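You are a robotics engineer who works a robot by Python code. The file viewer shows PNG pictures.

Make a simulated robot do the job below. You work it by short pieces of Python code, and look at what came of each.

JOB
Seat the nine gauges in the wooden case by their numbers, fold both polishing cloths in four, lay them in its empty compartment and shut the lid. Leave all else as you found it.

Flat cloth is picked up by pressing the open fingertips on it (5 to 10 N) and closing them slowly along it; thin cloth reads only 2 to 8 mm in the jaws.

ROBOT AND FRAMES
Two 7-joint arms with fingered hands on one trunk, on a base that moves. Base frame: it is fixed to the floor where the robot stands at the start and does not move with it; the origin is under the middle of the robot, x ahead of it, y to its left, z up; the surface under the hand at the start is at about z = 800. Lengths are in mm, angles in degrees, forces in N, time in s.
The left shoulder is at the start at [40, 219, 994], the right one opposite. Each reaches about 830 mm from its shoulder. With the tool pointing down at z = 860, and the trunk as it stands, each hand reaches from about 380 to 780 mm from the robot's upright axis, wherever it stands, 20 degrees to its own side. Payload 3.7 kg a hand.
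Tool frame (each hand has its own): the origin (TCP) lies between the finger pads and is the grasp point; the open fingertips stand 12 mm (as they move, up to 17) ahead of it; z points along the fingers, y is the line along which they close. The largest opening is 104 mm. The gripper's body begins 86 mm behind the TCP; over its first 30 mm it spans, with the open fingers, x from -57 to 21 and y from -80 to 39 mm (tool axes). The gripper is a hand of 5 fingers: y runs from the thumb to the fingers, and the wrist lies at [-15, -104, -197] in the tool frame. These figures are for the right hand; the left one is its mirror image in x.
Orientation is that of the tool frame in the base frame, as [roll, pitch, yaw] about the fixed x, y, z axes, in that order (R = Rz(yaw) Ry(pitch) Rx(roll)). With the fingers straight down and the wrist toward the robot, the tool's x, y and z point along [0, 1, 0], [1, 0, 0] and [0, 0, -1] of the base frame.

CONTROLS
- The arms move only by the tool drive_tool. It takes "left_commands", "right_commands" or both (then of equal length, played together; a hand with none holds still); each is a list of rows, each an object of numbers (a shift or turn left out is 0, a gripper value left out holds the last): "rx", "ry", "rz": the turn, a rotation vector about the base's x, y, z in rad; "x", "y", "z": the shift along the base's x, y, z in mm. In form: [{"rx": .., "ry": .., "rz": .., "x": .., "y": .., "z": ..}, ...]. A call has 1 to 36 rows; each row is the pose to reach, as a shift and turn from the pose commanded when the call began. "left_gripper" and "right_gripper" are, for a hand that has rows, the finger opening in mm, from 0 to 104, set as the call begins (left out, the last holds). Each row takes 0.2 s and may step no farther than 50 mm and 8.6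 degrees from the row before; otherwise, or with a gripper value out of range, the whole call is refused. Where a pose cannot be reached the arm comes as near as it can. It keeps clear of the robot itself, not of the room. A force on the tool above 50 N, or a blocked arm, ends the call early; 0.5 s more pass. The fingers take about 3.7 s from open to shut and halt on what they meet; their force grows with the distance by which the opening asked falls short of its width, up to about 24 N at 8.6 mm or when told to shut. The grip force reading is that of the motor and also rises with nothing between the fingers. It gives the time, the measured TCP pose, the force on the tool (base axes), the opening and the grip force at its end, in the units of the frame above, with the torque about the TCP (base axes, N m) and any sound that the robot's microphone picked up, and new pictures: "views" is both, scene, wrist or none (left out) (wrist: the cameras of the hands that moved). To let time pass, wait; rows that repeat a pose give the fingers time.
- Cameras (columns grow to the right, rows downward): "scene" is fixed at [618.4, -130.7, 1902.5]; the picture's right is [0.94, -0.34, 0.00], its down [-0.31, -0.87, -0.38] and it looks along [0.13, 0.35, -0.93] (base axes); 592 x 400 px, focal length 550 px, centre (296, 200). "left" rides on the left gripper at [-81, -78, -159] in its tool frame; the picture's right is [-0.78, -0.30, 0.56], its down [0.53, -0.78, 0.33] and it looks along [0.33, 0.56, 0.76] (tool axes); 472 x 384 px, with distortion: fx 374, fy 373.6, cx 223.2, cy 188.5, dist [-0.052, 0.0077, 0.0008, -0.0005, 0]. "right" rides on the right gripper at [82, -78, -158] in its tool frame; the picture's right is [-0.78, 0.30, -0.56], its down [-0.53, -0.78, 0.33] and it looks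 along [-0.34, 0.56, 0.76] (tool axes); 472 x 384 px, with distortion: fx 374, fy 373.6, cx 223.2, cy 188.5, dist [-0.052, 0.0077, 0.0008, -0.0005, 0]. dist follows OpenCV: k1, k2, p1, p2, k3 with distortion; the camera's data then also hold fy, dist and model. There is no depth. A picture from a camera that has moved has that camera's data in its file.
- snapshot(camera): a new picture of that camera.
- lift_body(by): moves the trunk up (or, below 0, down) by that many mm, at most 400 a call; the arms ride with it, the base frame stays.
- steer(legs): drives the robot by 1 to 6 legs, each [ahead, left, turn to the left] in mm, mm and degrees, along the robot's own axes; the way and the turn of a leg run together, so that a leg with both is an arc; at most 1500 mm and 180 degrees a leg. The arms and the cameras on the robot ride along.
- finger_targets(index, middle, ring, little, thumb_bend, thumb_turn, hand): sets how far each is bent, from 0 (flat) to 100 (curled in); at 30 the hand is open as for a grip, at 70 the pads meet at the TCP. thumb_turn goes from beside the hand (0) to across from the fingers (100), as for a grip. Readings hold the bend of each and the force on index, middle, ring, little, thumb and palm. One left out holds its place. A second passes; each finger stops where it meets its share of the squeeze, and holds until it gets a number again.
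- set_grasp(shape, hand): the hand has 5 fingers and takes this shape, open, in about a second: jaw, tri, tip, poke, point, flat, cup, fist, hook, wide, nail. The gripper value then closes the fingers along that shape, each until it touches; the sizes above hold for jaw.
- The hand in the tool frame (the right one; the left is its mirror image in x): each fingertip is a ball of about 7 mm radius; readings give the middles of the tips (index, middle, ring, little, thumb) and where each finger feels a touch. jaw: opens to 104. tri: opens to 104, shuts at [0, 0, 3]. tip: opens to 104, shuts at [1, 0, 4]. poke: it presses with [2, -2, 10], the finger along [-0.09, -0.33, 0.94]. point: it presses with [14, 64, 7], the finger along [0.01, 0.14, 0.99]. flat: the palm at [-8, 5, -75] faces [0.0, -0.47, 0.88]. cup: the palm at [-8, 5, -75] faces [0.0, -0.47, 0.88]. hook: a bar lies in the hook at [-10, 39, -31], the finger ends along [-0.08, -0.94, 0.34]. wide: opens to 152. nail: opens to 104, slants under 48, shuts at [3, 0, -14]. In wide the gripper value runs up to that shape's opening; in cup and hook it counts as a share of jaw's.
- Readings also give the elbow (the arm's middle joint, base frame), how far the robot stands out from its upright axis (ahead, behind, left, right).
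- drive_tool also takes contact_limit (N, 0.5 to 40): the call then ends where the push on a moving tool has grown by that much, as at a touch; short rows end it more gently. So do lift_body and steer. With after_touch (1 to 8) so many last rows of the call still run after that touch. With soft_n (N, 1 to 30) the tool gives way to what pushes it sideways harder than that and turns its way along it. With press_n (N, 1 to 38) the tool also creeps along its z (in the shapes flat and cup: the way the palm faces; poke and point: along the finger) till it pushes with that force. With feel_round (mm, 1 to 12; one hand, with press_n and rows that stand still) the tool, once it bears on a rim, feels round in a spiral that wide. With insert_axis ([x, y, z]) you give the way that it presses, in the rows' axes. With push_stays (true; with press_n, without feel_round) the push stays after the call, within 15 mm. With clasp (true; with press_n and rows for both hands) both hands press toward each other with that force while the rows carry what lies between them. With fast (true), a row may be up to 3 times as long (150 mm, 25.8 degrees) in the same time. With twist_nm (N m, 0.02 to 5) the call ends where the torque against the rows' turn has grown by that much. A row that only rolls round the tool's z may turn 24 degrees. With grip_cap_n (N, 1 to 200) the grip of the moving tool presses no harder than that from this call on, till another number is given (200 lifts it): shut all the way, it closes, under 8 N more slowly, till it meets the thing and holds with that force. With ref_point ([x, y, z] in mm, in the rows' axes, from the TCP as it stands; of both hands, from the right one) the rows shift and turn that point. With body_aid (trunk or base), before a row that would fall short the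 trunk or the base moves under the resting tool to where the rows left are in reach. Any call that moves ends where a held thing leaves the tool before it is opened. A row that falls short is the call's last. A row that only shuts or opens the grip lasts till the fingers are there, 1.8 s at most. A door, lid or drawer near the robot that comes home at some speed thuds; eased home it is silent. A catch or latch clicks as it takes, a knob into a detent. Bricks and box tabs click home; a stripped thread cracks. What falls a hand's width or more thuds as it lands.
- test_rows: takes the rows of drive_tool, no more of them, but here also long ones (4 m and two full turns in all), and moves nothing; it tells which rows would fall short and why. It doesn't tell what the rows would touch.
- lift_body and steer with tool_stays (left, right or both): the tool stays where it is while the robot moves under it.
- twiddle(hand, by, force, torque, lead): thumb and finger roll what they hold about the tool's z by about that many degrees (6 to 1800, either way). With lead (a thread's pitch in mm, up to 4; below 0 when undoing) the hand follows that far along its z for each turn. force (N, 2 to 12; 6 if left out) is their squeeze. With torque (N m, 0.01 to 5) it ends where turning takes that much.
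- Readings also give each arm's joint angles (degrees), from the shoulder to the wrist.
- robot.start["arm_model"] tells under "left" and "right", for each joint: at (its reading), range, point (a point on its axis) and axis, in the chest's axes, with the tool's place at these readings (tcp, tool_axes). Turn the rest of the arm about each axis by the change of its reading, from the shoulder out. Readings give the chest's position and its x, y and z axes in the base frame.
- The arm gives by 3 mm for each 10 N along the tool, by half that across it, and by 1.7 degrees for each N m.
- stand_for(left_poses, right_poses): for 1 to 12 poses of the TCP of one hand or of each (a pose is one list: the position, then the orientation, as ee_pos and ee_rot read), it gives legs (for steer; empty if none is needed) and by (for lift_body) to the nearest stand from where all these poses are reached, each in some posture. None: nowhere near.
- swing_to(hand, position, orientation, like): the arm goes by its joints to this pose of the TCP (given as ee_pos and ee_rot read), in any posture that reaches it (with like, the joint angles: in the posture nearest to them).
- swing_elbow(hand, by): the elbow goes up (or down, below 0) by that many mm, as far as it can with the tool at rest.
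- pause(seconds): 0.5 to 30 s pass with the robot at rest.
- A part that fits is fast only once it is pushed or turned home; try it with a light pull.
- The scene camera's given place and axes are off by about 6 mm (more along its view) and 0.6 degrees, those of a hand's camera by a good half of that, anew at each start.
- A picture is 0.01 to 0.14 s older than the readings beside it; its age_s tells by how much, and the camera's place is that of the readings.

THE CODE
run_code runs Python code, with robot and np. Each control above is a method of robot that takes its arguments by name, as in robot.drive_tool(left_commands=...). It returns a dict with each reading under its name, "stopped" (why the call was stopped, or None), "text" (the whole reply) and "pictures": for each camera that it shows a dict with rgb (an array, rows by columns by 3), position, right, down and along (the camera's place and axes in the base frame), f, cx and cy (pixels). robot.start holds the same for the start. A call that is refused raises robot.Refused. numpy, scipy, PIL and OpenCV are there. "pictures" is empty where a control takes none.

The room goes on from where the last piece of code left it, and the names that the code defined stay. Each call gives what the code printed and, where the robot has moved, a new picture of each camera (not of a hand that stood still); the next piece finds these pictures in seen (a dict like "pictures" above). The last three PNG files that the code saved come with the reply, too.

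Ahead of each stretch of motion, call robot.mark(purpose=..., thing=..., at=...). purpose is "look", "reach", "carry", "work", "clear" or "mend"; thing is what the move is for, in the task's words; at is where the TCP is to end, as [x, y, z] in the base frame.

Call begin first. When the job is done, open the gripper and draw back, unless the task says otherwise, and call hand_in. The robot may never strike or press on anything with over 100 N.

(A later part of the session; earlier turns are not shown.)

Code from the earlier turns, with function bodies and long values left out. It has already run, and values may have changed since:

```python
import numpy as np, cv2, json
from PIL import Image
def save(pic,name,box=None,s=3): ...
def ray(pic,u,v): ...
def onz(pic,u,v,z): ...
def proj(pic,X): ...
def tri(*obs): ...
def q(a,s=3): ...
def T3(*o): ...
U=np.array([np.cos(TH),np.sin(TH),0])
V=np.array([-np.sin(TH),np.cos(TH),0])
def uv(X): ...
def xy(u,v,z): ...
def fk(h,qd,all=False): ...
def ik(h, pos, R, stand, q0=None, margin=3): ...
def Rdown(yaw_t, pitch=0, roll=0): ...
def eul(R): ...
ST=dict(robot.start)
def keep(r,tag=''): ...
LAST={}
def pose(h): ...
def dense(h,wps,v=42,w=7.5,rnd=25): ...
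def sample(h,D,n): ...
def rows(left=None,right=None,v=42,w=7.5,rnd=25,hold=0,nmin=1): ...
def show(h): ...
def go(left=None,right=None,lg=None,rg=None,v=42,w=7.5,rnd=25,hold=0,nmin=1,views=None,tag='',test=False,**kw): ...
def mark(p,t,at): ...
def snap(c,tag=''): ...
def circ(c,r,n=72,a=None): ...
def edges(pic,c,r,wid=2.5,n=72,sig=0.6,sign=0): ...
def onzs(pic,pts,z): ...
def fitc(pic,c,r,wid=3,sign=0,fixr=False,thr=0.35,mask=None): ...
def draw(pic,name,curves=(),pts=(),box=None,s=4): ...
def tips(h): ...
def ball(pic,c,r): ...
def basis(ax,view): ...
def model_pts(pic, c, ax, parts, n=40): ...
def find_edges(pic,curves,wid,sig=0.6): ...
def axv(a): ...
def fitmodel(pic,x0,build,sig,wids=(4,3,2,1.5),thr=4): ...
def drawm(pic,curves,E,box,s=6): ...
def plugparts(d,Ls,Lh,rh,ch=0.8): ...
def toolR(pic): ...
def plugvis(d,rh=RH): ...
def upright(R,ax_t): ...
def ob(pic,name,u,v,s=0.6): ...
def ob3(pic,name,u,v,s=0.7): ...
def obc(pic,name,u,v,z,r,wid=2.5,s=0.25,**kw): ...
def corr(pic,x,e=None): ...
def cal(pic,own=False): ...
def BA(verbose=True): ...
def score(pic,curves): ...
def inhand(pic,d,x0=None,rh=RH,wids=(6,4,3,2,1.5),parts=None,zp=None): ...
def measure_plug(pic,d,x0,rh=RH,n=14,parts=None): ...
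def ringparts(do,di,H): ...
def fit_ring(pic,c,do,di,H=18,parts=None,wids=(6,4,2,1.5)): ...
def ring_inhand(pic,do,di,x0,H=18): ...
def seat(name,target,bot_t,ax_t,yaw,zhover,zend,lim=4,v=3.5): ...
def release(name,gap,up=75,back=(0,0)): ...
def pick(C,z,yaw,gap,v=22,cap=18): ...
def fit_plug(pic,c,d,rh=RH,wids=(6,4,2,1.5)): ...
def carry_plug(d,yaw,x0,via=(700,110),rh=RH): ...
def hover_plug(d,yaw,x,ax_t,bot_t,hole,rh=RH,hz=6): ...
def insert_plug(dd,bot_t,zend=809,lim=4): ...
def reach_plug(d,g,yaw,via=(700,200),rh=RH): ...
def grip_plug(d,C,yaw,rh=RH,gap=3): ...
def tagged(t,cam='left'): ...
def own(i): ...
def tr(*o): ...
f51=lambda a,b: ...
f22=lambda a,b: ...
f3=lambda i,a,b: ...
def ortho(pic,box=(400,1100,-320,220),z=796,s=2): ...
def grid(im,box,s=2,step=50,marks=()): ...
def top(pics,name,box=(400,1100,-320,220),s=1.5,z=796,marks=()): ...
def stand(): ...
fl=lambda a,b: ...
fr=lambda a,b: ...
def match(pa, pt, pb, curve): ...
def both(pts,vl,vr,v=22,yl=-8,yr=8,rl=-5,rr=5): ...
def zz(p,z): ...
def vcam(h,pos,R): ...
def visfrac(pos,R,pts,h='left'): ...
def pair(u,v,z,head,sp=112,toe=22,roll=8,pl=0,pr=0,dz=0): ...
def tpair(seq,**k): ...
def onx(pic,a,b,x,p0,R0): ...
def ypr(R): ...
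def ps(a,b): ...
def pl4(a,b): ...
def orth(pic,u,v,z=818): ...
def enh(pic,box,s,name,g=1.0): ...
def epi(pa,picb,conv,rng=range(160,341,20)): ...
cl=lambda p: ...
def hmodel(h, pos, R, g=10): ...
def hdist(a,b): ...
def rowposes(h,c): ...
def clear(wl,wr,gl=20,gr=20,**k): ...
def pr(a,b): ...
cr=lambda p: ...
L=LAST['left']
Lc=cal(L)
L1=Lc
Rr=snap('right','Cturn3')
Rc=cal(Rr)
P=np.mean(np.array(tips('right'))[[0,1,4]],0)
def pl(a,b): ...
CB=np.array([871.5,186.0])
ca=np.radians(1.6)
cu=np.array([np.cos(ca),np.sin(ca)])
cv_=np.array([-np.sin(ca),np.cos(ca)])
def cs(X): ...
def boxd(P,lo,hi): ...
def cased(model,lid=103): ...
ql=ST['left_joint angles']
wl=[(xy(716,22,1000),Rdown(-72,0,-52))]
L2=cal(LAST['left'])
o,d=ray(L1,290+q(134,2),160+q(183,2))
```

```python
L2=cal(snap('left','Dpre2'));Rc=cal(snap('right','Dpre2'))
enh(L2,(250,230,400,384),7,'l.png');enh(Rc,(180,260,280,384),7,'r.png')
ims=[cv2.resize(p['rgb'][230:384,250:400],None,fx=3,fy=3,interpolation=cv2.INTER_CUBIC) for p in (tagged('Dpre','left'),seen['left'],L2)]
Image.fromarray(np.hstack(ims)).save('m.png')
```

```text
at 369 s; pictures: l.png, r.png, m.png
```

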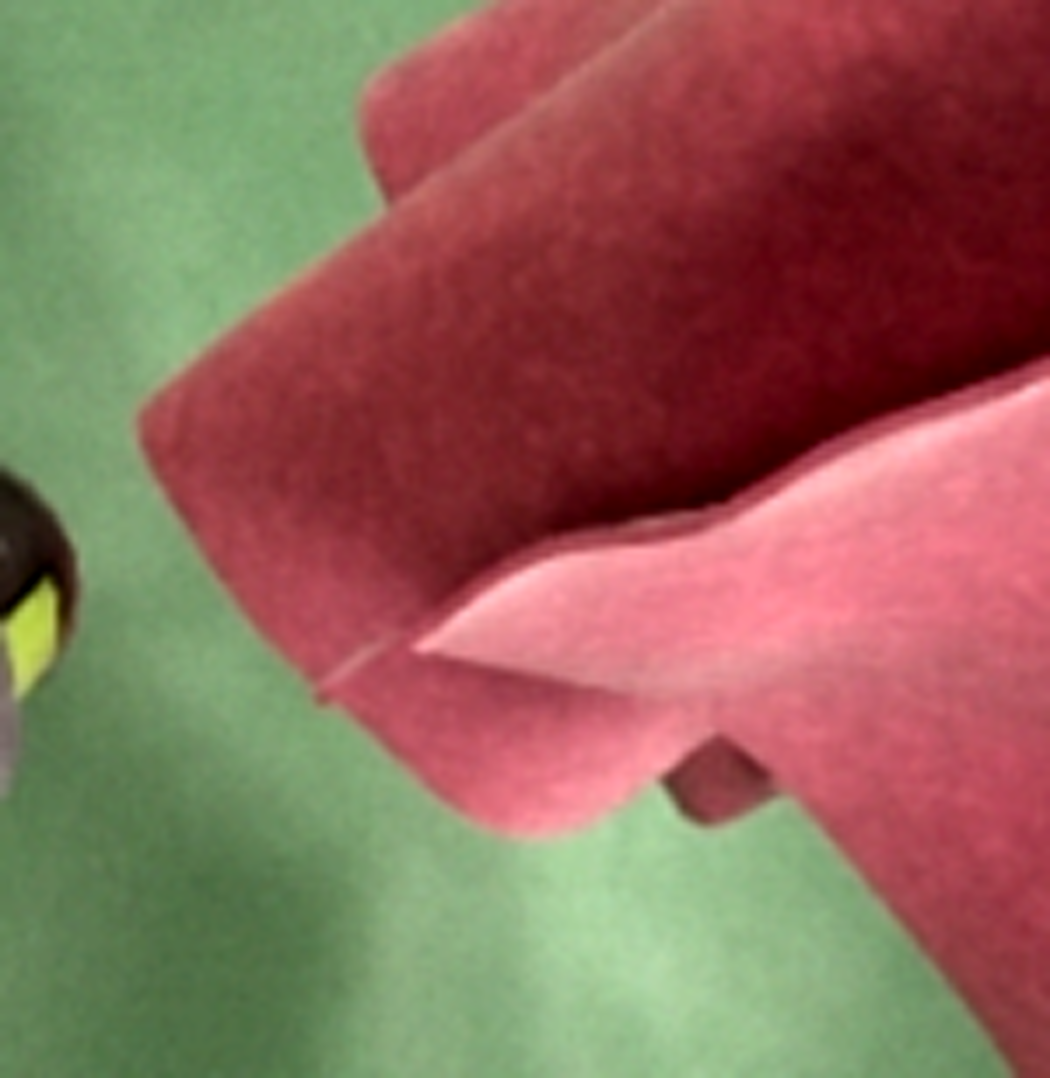

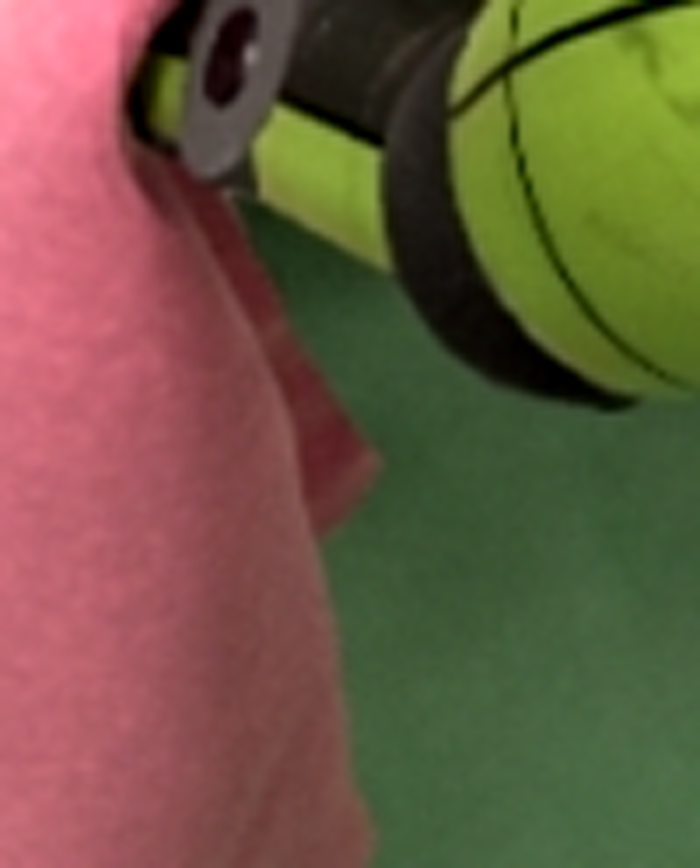

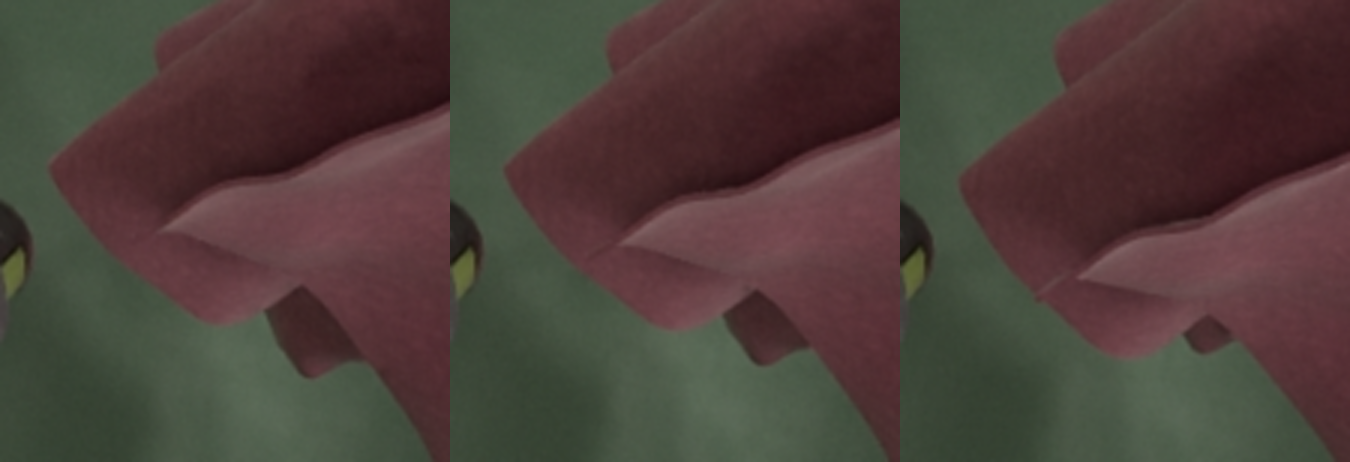

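```python
def pl2(a,b): return (L2,250+q(a,7),230+q(b,7))
def pr(a,b): return (Rc,180+q(a,7),260+q(b,7))
cr=lambda p:(p-[180,260]+.5)*7
P=np.mean(np.array(tips('right'))[[0,1,4]],0)
for n,a in [('D',(412,650)),('B',(318,697)),('lobe',(137,420))]:
    o,d=ray(*pl2(*a));print(n)
    for t in range(230,341,15):
        X=o+d*t;print('   ',uv(X).round(0),round(np.linalg.norm(X-P)),cr(proj(Rc,X)[0]).round(0),((proj(L1,X)[0]-[310,180]+.5)*6).round(0))
```

```text
D
    [658.  36. 972.] 243 [307. 536.] [343. 524.]
    [651.  31. 959.] 253 [263. 605.] [327. 578.]
    [645.  25. 947.] 264 [221. 672.] [312. 628.]
    [638.  20. 935.] 275 [179. 738.] [298. 673.]
    [631.  15. 922.] 287 [139. 802.] [286. 715.]
    [624.  10. 910.] 298 [ 99. 864.] [274. 754.]
    [618.   5. 897.] 310 [ 60. 925.] [263. 789.]
    [611.   0. 885.] 323 [ 22. 985.] [253. 823.]
B
    [665.  38. 967.] 249 [336. 519.] [265. 528.]
    [658.  34. 955.] 260 [295. 586.] [248. 582.]
    [652.  29. 942.] 271 [255. 651.] [232. 631.]
    [646.  24. 929.] 282 [216. 714.] [217. 676.]
    [639.  19. 916.] 293 [178. 776.] [204. 718.]
    [633.  14. 904.] 305 [140. 836.] [191. 757.]
    [627.   9. 891.] 317 [104. 895.] [180. 792.]
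    [621.   4. 878.] 330 [ 68. 952.] [169. 825.]
lobe
    [680.  17. 970.] 249 [470. 622.] [202. 324.]
    [674.  11. 957.] 259 [435. 696.] [185. 372.]
    [669.   4. 945.] 270 [401. 768.] [169. 416.]
    [664.  -2. 932.] 281 [368. 839.] [154. 456.]
    [658.  -8. 920.] 293 [335. 907.] [141. 493.]
    [653. -14. 907.] 305 [303. 975.] [128. 527.]
    [648. -21. 895.] 317 [ 272. 1040.] [117. 558.]
    [642. -27. 882.] 329 [ 241. 1105.] [106. 587.]
at 369 s; pictures: none, as the robot has not moved
```

```python
keep(robot.pause(seconds=2))
L2=cal(snap('left','Dpre3'));Rc=cal(snap('right','Dpre3'))
enh(L2,(250,230,400,384),7,'l.png');enh(Rc,(180,260,280,384),7,'r.png')
```

```text
at 371 s; pictures: scene, l.png, r.png
```

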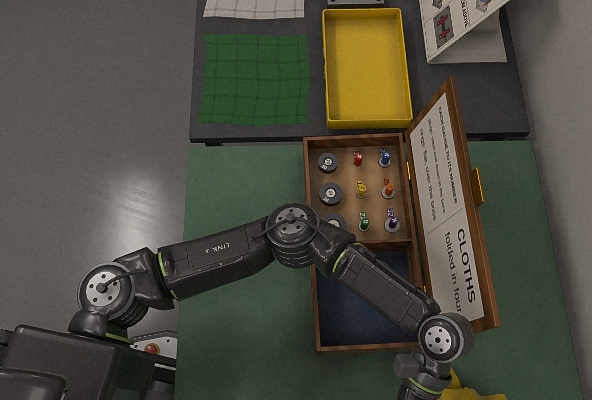

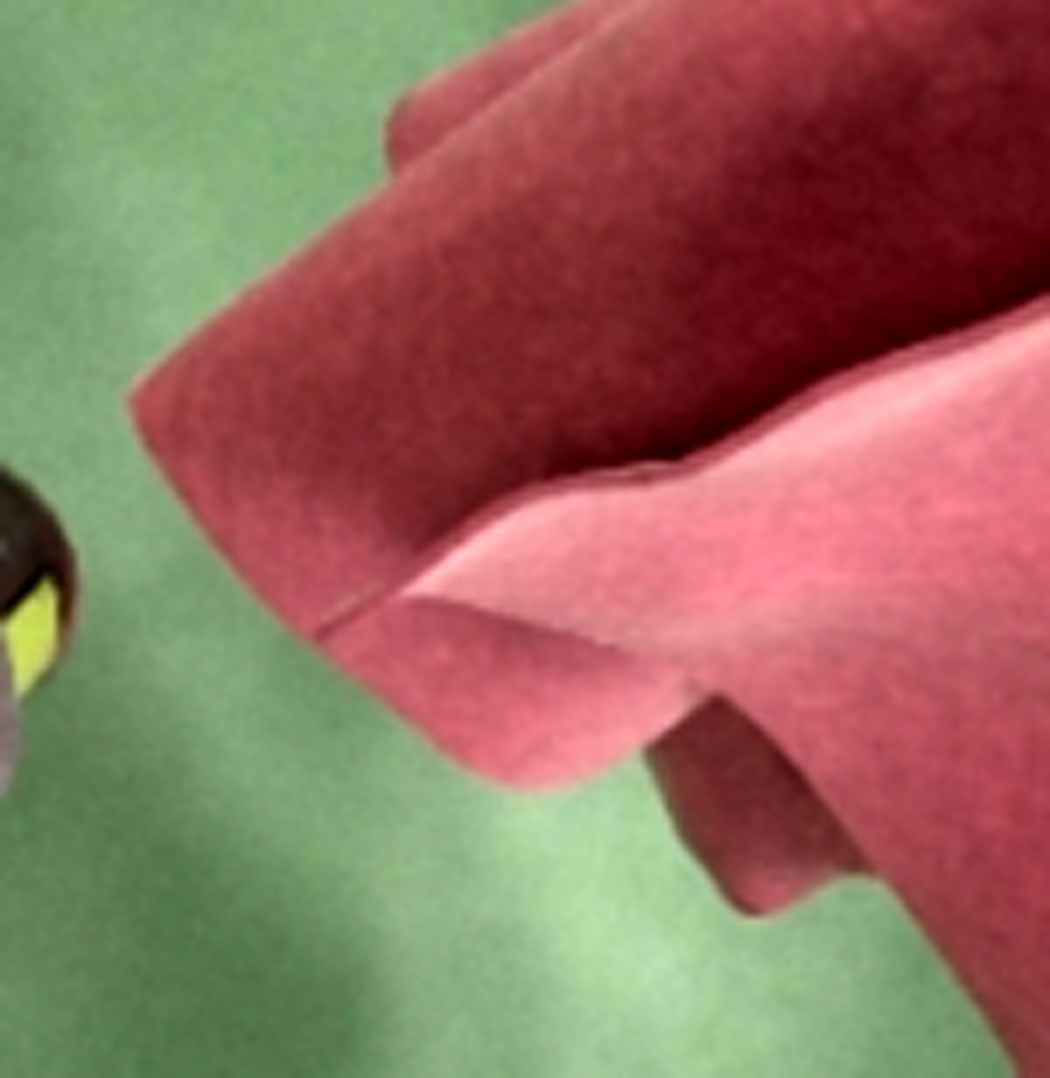

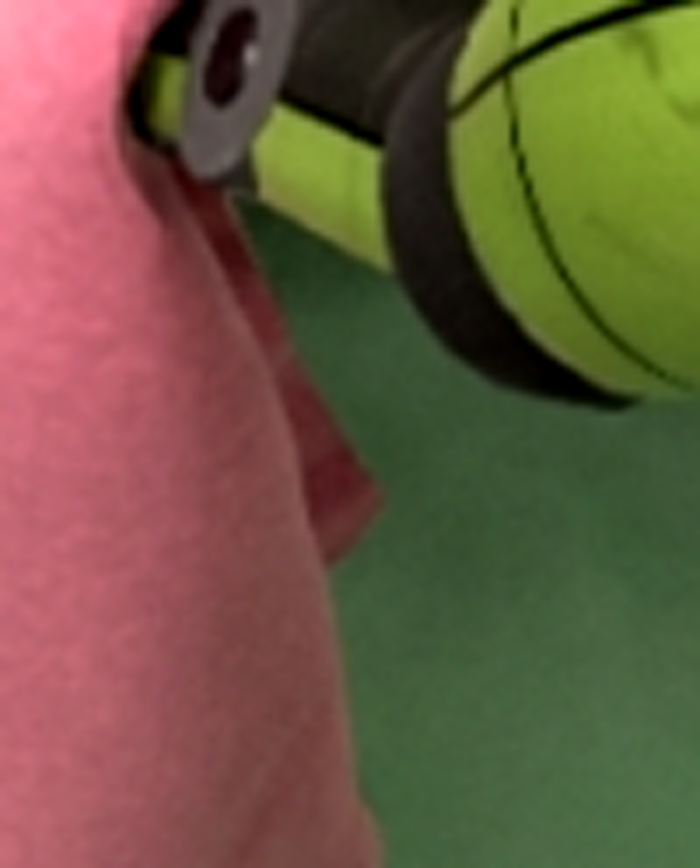

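```python
def pl2(a,b): return (L2,250+q(a,7),230+q(b,7))
def pr(a,b): return (Rc,180+q(a,7),260+q(b,7))
def pl1(a,b): return (L1,310+q(a,6),180+q(b,6))
for n,o in [('tip LR',(pl2(318,640),pr(385,500))),('lit LR',(pl2(400,595),pr(385,500))),('tip L1L2',(pl2(318,640),pl1(283,430))),('lit L1L2',(pl2(400,595),pl1(283,430))),('bump L1L2',(pl2(530,490),pl1(470,338))),('bump LR',(pl2(530,490),pr(285,350))),('dip L1L2',(pl2(680,465),pl1(610,310))),('B L1L2',(pl2(130,403),pl1(137,430))),('Blow',(pl2(530,790),pl1(385,800))),('e2',(pl2(670,655),pl1(420,570)))]:
    X,e=tri(*o);print(n,uv(X),e)
# lower edge: intersect L1 rays with L2 edge polyline
edge2=np.array([(400,595),(520,615),(660,650),(720,690),(800,770),(890,885),(1010,1070)],float)
for a in [(345,470),(420,570),(505,685),(580,860)]:
    o,d=ray(*pl1(*a));best=None
    for t in np.arange(230,330,1.):
        p=(proj(L2,o+d*t)[0]-[250,230]+.5)*7
        dd=min(np.linalg.norm(p-(A+(B-A)*np.clip((p-A)@(B-A)/((B-A)@(B-A)),0,1))) for A,B in zip(edge2[:-1],edge2[1:]))
        if best is None or dd<best[0]:best=(dd,t,p)
    print(a,uv(o+d*best[1]),round(best[0]),best[2].round(0))
```

```text
tip LR [669.7  36.9 977.2] [1.0, 1.0]
lit LR [666.8  35.2 985. ] [1.9, 1.9]
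tip L1L2 [672.   39.5 981.5] [0.7, 0.7]
lit L1L2 [667.2  35.1 979.6] [4.0, 4.0]
bump L1L2 [ 664.7   35.7 1002.9] [1.1, 1.1]
bump LR [ 659.8   44.7 1008.3] [9.5, 9.5]
dip L1L2 [ 660.5   39.4 1017.1] [0.1, 0.1]
B L1L2 [666.5  -2.3 934.3] [1.2, 1.2]
Blow [626.6  33.9 936.9] [2.0, 2.0]
e2 [644.2  37.4 977.2] [5.6, 5.6]
(345, 470) [661.4  32.8 976.2] 7 [393. 593.]
(420, 570) [644.8  29.9 968. ] 2 [526. 614.]
(505, 685) [626.5  29.8 960.7] 2 [672. 660.]
(580, 860) [607.7  38.5 952.2] 0 [826. 803.]
at 371 s; pictures: none, as the robot has not moved
```

```python
Rg=Rdown(-76,0,-58);G=xy(652,34,988)
wl=[(xy(690,40,1000),Rg,16),(G,Rg,11)]
print(cased(hmodel('left',*wl[0][:2],32))['lid']);clear(wl,None,28,0,rnd=10)
r=go(left=wl,lg=28,rnd=10,views='wrist',tag='Dat')
enh(LAST['left'],(150,170,400,384),4.2,'l.png');Rr=snap('right','Dat');enh(Rr,(160,240,320,384),6,'r.png')
```

```text
(37, 28)
hand gap min (np.float64(139.4), 29, 5) rows 7
t 372.7 rows 7 stopped: None {}
left uv [651.6  34.2 988.6] rot [-179.8   58.1   -4.3] F [ 0.7  2.6 -1.3] gap 27.1 gF 0.0 ff [0.0, 0.1, 0.0, 0.1, 0.1, 0.0] q [ 88.  40. -70.  82. 145. -81.   5.]
at 374 s; pictures: scene, left, l.png, r.png
```

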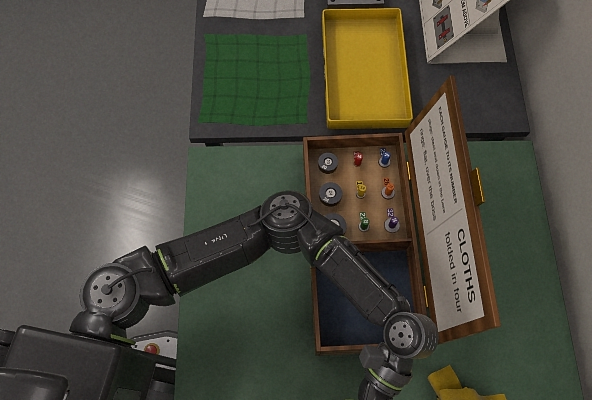

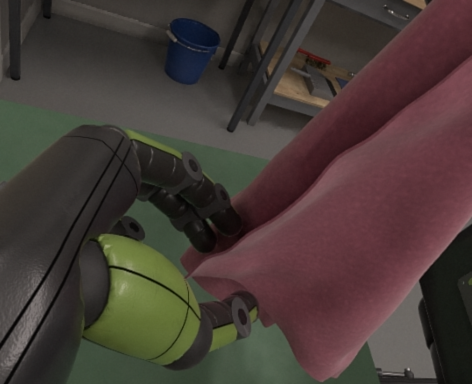

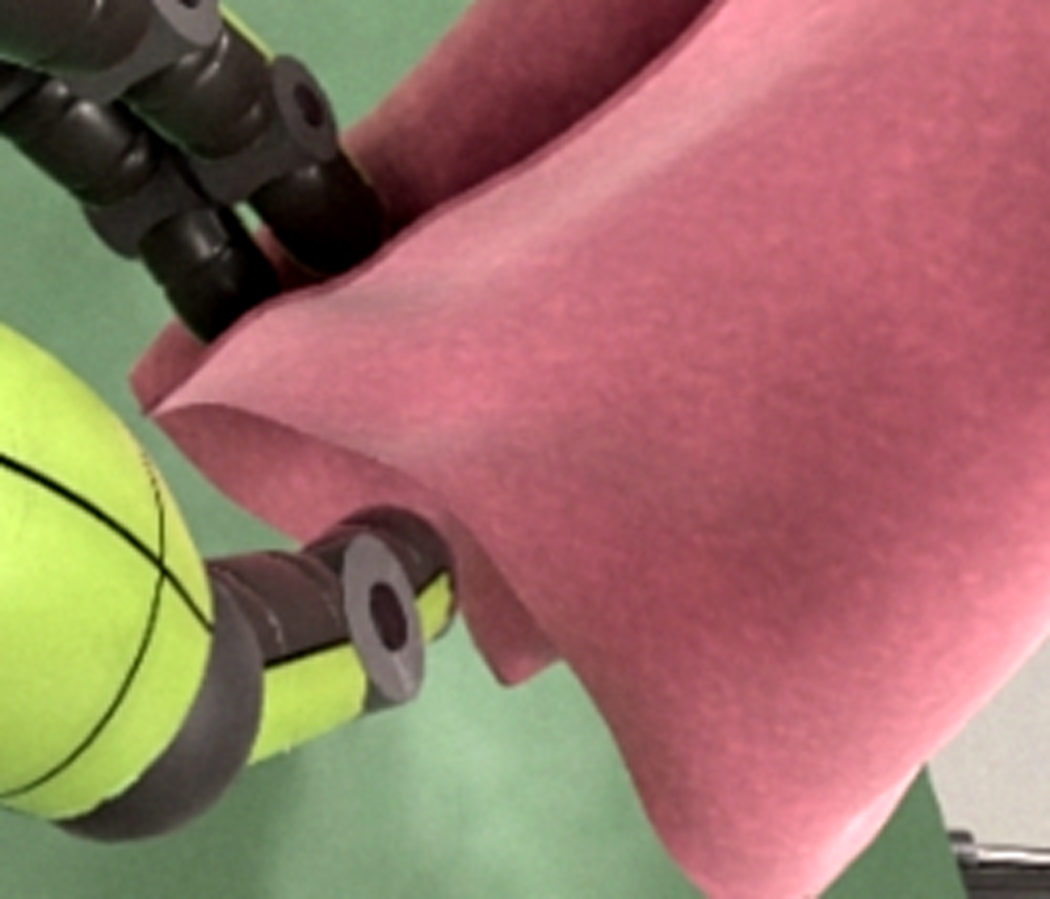

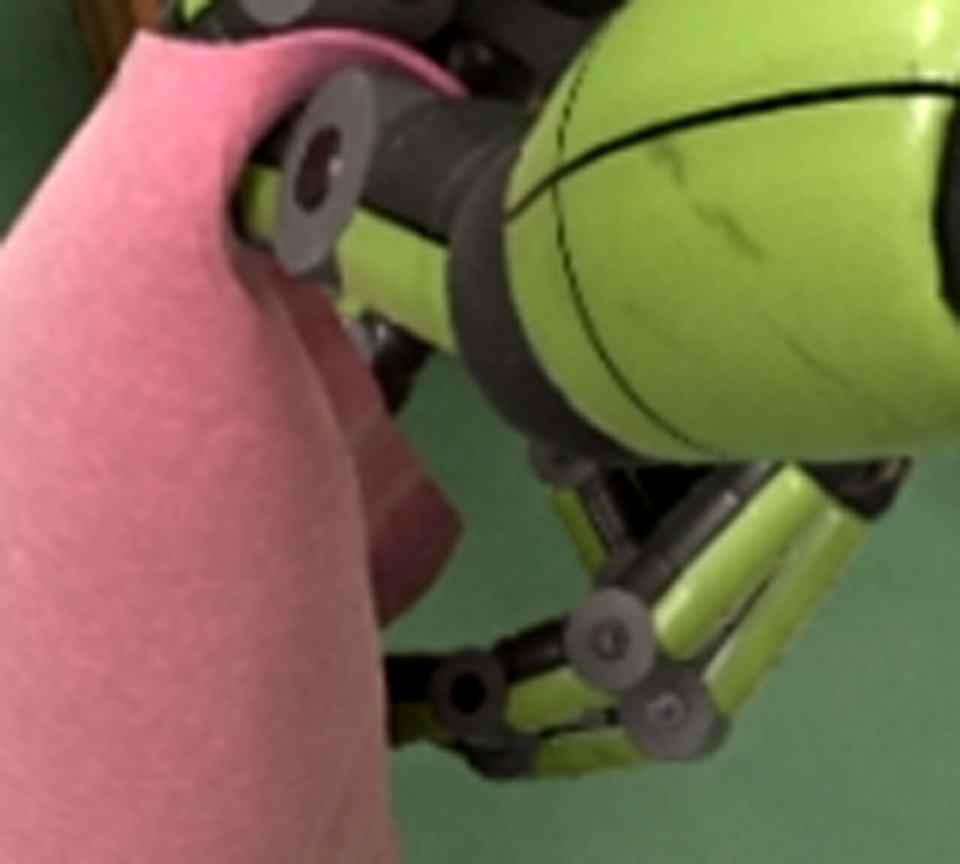

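```python
p,R=pose('left')
r=go(left=[(p,R)],lg=0,grip_cap_n=20,hold=2,views='wrist',tag='Dpinch')
enh(LAST['left'],(150,170,400,384),4.2,'l.png')
HD=15.;CEN=np.array([700.,-55.])
def st(s,t,z,cen=None,hd=None):
    cen=CEN if cen is None else cen;a=np.radians(HD if hd is None else hd)
    return xy(cen[0]+s*np.cos(a)-t*np.sin(a),cen[1]+s*np.sin(a)+t*np.cos(a),z)
def unst(X):
    a=np.radians(HD);w=uv(X);d=w[:2]-CEN;return np.array([d[0]*np.cos(a)+d[1]*np.sin(a),-d[0]*np.sin(a)+d[1]*np.cos(a),w[2]]).round(1)
def spans(wl,wr,**k):
    c=rows(wl,wr,**k);A=rowposes('left',c);B=rowposes('right',c);print('span',[round(np.linalg.norm(a[0]-b[0])) for a,b in zip(A,B)])
    print('lid',min(cased(hmodel('left',*a,5))['lid'] for a in A))
wl=[(xy(672,70,1035),Rdown(-50,0,-45)),(xy(720,85,1100),Rdown(-15,0,-20)),(st(100,121,1110),Rdown(7,0,-5))]
wr=[(xy(660,-60,1200),Rdown(35,5,22)),(xy(755,-125,1155),Rdown(15,2,12)),(st(100,-121,1110),Rdown(8,0,8))]
spans(wl,wr,v=22,w=5);clear(wl,wr,0,0,v=22,w=5);go(left=wl,right=wr,v=22,w=5,test=True)
```

```text
t 375.5 rows 3 stopped: None {}
left uv [651.7  34.2 988.6] rot [-179.8   58.1   -4.3] F [ 1.   2.9 -1.4] gap 0.0 gF 20.2 ff [0.0, 0.1, 0.0, 0.0, 0.1, 0.0] q [ 88.  40. -70.  82. 145. -81.   5.]
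span [224, 217, 212, 209, 207, 207, 206, 204, 202, 202, 203, 205, 209, 214, 219, 223, 227, 230, 235, 239, 242]
lid (78, 28)
hand gap min (np.float64(73.1), 29, 29) rows 21
every row is in reach
left fingertips at the last pose, as now bent (base frame): [[755.0, -170.0, 1106.0], [754.0, -152.0, 1106.0], [753.0, -128.0, 1171.0], [755.0, -117.0, 1175.0], [749.0, -161.0, 1106.0]]
right fingertips at the last pose, as now bent (base frame): [[743.0, -390.0, 1108.0], [740.0, -409.0, 1105.0], [729.0, -433.0, 1171.0], [726.0, -445.0, 1175.0], [736.0, -400.0, 1107.0]]
at 376 s; pictures: scene, left, l.png
```

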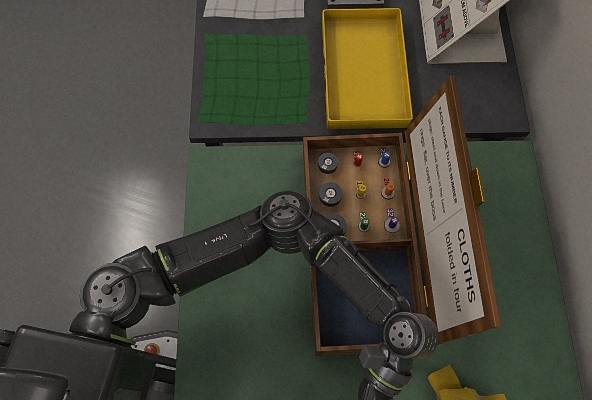

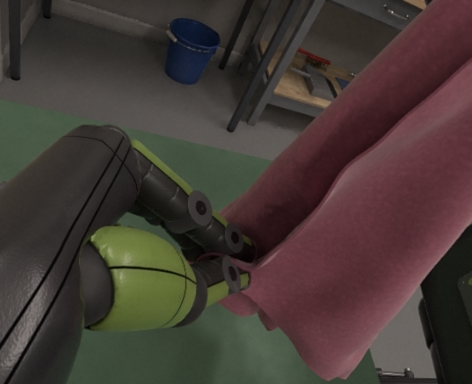

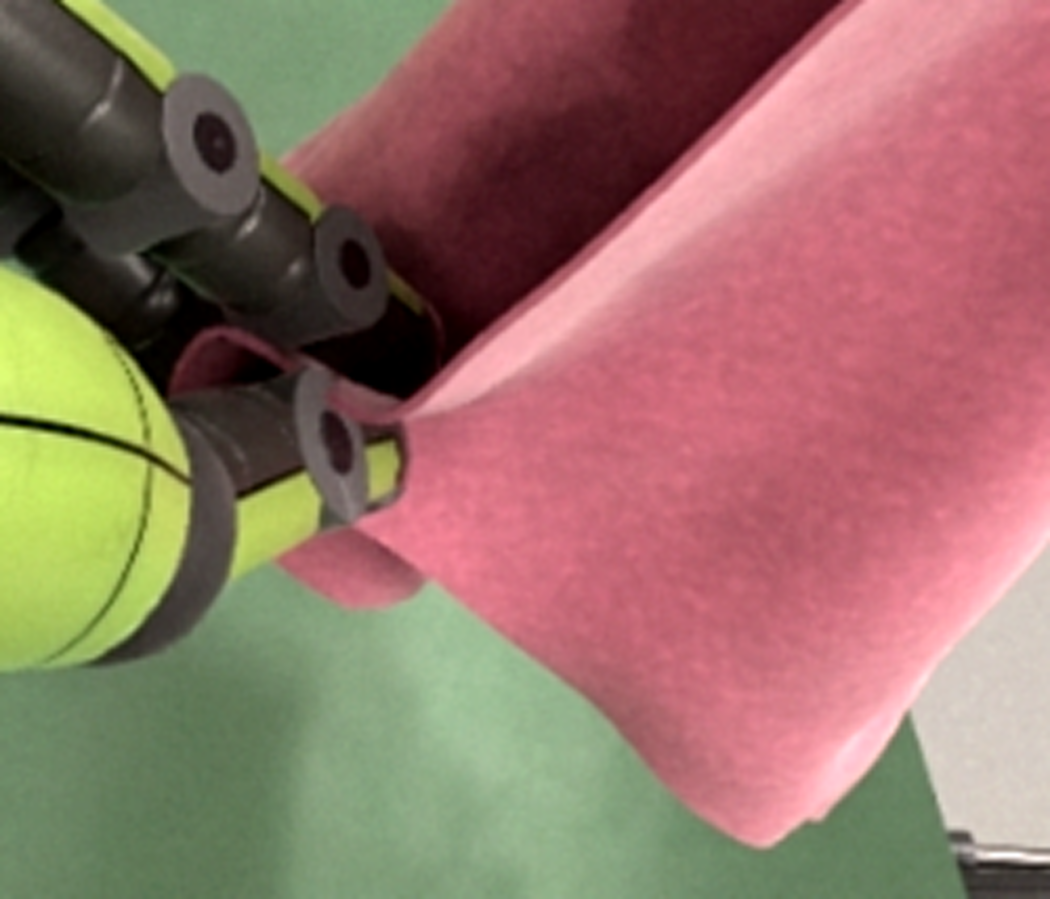

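```python
mark('work','pink polishing cloth',st(100,117,1110))
wl[-1]=(st(100,117,1110),Rdown(7,0,-5));wr[-1]=(st(100,-117,1110),Rdown(8,0,8))
r=go(left=wl,right=wr,v=22,w=5,views='both',tag='spread3')
Image.fromarray(np.hstack([cv2.resize(LAST[c]['rgb'],None,fx=1.5,fy=1.5,interpolation=cv2.INTER_CUBIC) for c in('left','right')])).save('m.png')
```

```text
t 381.4 rows 21 stopped: None {}
left uv [ 766.3   83.8 1110.2] rot [-179.8    5.2   78.5] F [-0.4  0.7 -0.4] gap 0.0 gF 19.6 ff [0.0, 0.0, 0.0, 0.0, 0.1, 0.0] q [132.  30. -92.  83.  90. -98.  72.]
right uv [ 827.1 -141.9 1109.7] rot [-179.8   -7.7   79.4] F [-0.2  0.  -0.1] gap 0.0 gF 20.2 ff [0.0, 0.0, 0.1, 0.0, 0.0, 0.0] q [ 122.   10.  -90.   37.  -74.   80. -167.]
at 382 s; pictures: scene, right, left, m.png
```

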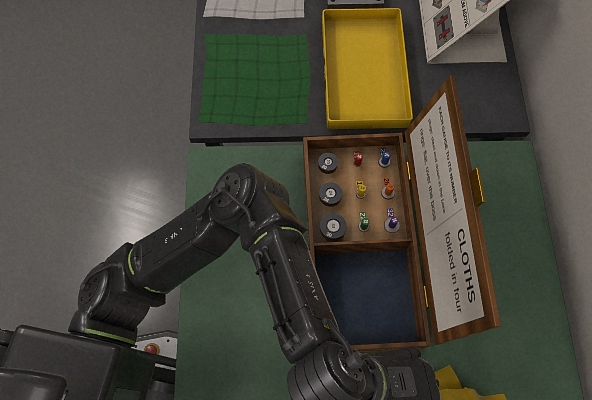

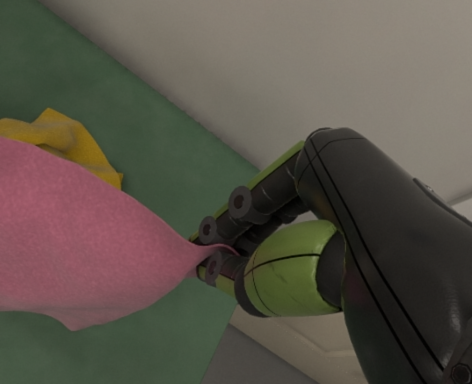

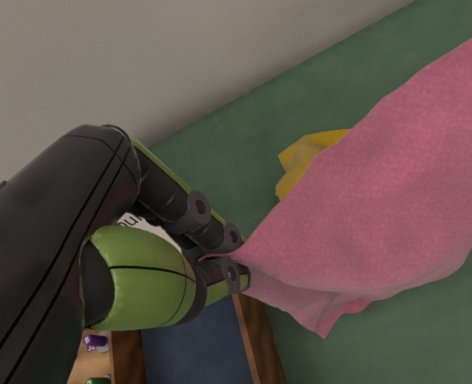

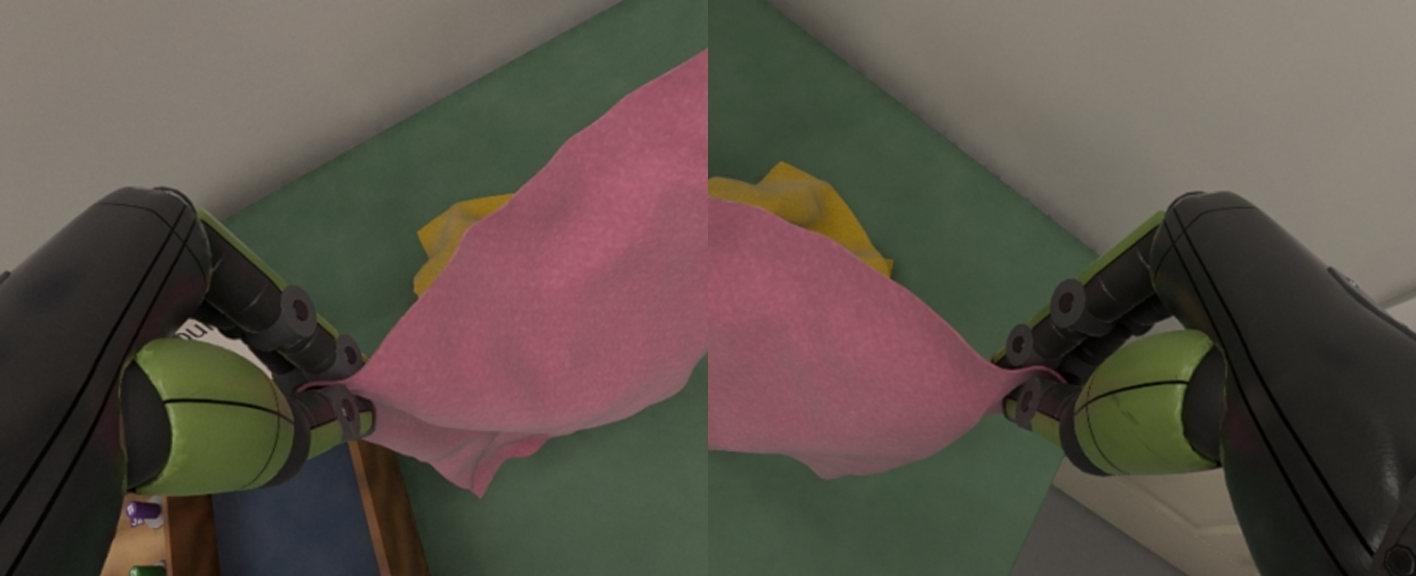

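```python
Lc=cal(snap('left','spread3b'));Rc=cal(snap('right','spread3b'))
def pinkmask(im):
    h=cv2.cvtColor(np.ascontiguousarray(im),cv2.COLOR_RGB2HSV);return ((h[...,0]>158)|(h[...,0]<4))&(h[...,1]>60)&(h[...,2]>60)
def topedge(pic,xs,mask=pinkmask):
    m=cv2.morphologyEx(mask(pic['rgb']).astype(np.uint8),cv2.MORPH_OPEN,np.ones((3,3),np.uint8));o=[]
    for x in xs:
        y=np.nonzero(m[:,x])[0]
        if len(y):o.append((x,y[0]-0.5))
    return np.array(o)
def edge3d(Lc,Rc,el,er,rng=np.arange(150,380,1.)):
    from scipy.spatial import cKDTree
    T=cKDTree(er);out=[]
    for a in el:
        o,d=ray(Lc,*a);X=o+rng[:,None]*d;dd,_=T.query(proj(Rc,X));i=dd.argmin();out.append((X[i],dd[i]))
    return out
el=topedge(Lc,range(250,472,20));er=topedge(Rc,range(0,190))
for X,d in edge3d(Lc,Rc,el,er): print(unst(X),round(d,1))
print(unst(np.mean(np.array(tips('left'))[[0,1,4]],0)),unst(np.mean(np.array(tips('right'))[[0,1,4]],0)))
Image.fromarray(np.hstack([cv2.resize(c['rgb'],None,fx=1.5,fy=1.5,interpolation=cv2.INTER_CUBIC) for c in(Lc,Rc)])).save('m.png')
```

```text
[191.7 133.3 945.1] 108.5
[201.2 102.6 944.5] 63.4
[206.4  74.  944.8] 26.0
[213.2  40.7 955.9] 11.9
[188.6  22.1 995.4] 7.2
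[ 159.7   10.3 1044.8] 5.6
[ 139.7    2.1 1080.1] 4.7
[ 125.2   -3.9 1104.8] 3.1
[ 111.9   -6.9 1125.1] 0.1
[ 117.6  -21.8 1115.2] 0.1
[ 122.5  -37.2 1104.4] 0.2
[ 117.1  -43.4 1111.4] 0.4
[  98.5  116.6 1106.5] [ 100.1 -115.2 1106.6]
at 385 s; pictures: m.png
```

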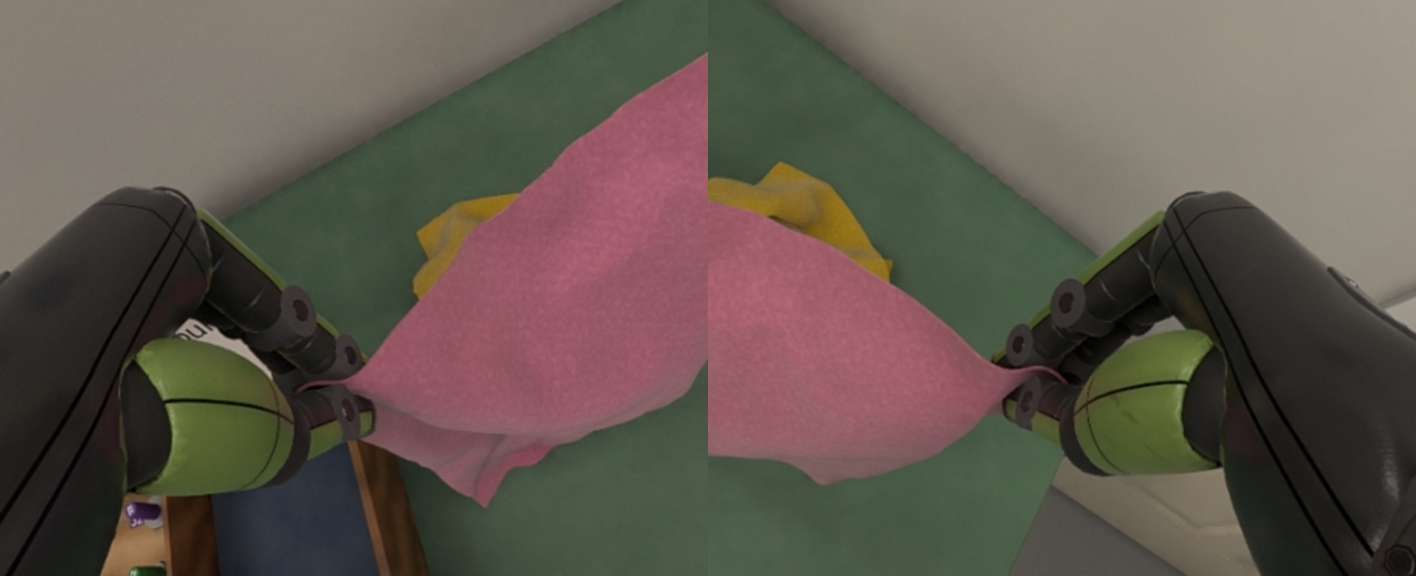

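```python
def hands(pts,half,yl=7,yr=8,rl=-5,rr=8,v=22,t0=0):
    wl=[(st(p[0],t0+half,p[1]),Rdown(yl,p[2] if len(p)>2 else 0,rl),v) for p in pts];wr=[(st(p[0],t0-half,p[1]),Rdown(yr,p[2] if len(p)>2 else 0,rr),v) for p in pts]
    return dict(left=wl,right=wr)
r=go(**hands([(108,1098)],126,v=9),views='both',tag='spread4',hold=2)
Lc=cal(LAST['left']);Rc=cal(LAST['right'])
Image.fromarray(np.hstack([cv2.resize(c['rgb'],None,fx=1.5,fy=1.5,interpolation=cv2.INTER_CUBIC) for c in(Lc,Rc)])).save('m.png')
```

```text
t 385.7 rows 4 stopped: None {}
left uv [ 771.    94.2 1097.5] rot [-179.8    4.7   78.4] F [-0.4  0.4 -0.2] gap 0.0 gF 19.9 ff [0.0, 0.0, 0.0, 0.0, 0.0, 0.0] q [131.  32. -92.  85.  89. -97.  72.]
right uv [ 836.8 -149.3 1098.4] rot [-179.9   -8.2   79.5] F [-0.2 -0.1  0. ] gap 0.0 gF 20.3 ff [0.1, 0.1, 0.1, 0.0, 0.1, 0.0] q [ 120.   10.  -90.   35.  -74.   79. -169.]
at 386 s; pictures: scene, right, left, m.png
```

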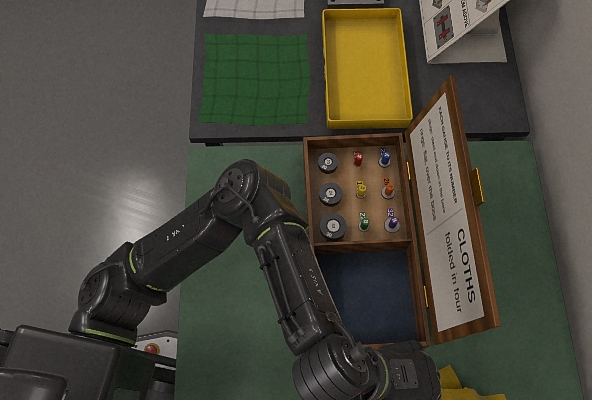

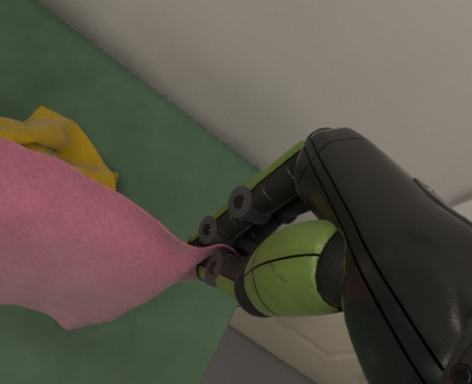

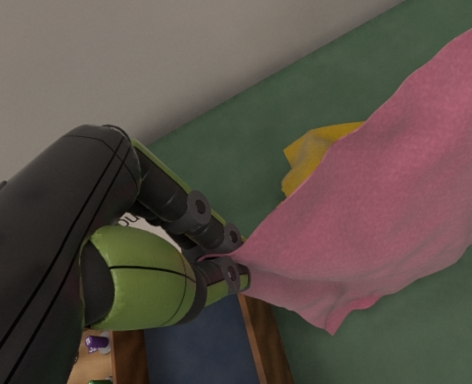

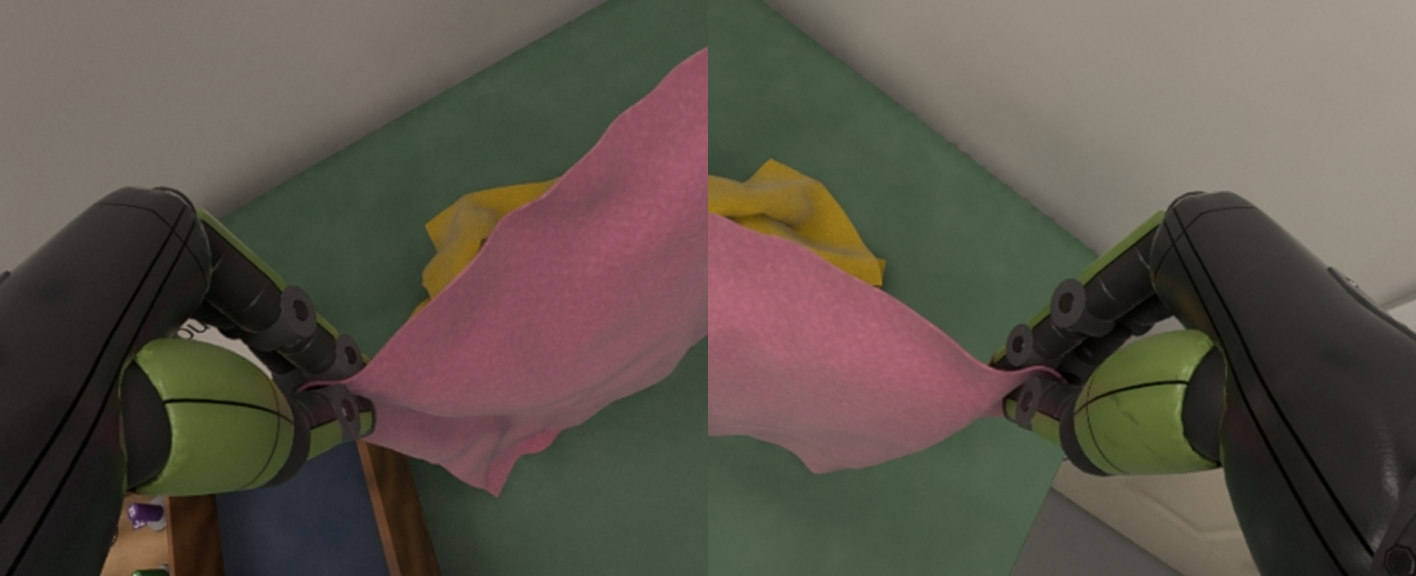

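```python
print(unst(onz(Lc,333,331,822)),unst(onz(Rc,70,316,822)))
w_=hands([(80,1060),(-20,980),(-108,918)],128.5)
go(**w_,test=True)
r=go(**w_,views='both',tag='laid2',hold=1)
Lc=cal(LAST['left']);Rc=cal(LAST['right']);Sc=cal(LAST['scene'])
def topst(pics,name,box=(-200,160,-200,200),s=1.6,z=797,marks=()):
    ims=[]
    for pic in pics:
        ss=np.arange(box[1],box[0],-1/s);ts=np.arange(box[3],box[2],-1/s);SS,TT=np.meshgrid(ss,ts,indexing='ij')
        o=st(0,0,z);X=(o+SS[...,None]*(st(1,0,z)-o)+TT[...,None]*(st(0,1,z)-o)).reshape(-1,3);p=proj(pic,X);dd=X-pic['position']
        p[(dd@pic['along'])<0.55*np.linalg.norm(dd,axis=1)]=-99
        im=cv2.remap(np.ascontiguousarray(pic['rgb']),p[:,0].reshape(SS.shape).astype(np.float32),p[:,1].reshape(SS.shape).astype(np.float32),cv2.INTER_CUBIC)
        ims.append(grid(im,box,s,marks=marks))
    Image.fromarray(np.hstack(ims)).save(name)
topst([Lc,Rc],'m.png');topst([Sc],'s.png',(-100,160,50,220),4)
```

```text
[101.2 144.9 822. ] [ 99. -78. 822.]
every row is in reach
left fingertips at the last pose, as now bent (base frame): [[549.0, -149.0, 915.0], [547.0, -131.0, 914.0], [549.0, -108.0, 980.0], [550.0, -95.0, 984.0], [541.0, -139.0, 914.0]]
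right fingertips at the last pose, as now bent (base frame): [[535.0, -384.0, 915.0], [531.0, -403.0, 913.0], [521.0, -427.0, 979.0], [518.0, -440.0, 983.0], [528.0, -393.0, 915.0]]
t 394.3 rows 15 stopped: None {}
left uv [563.7  41.8 918.4] rot [179.9   5.1  78.5] F [ 0.   0.7 -0.5] gap 0.0 gF 20.1 ff [0.0, 0.0, 0.1, 0.1, 0.1, 0.0] q [128.  24. -93. 136.  92. -95. 131.]
right uv [ 629.  -206.   917.9] rot [179.9  -8.1  79.4] F [-0.3 -0.2  0. ] gap 0.0 gF 19.4 ff [0.0, 0.0, 0.0, 0.1, 0.0, 0.0] q [ 117.   61.  -99.  120.  -90.   63. -136.]
at 394 s; pictures: scene, right, left, m.png, s.png
```

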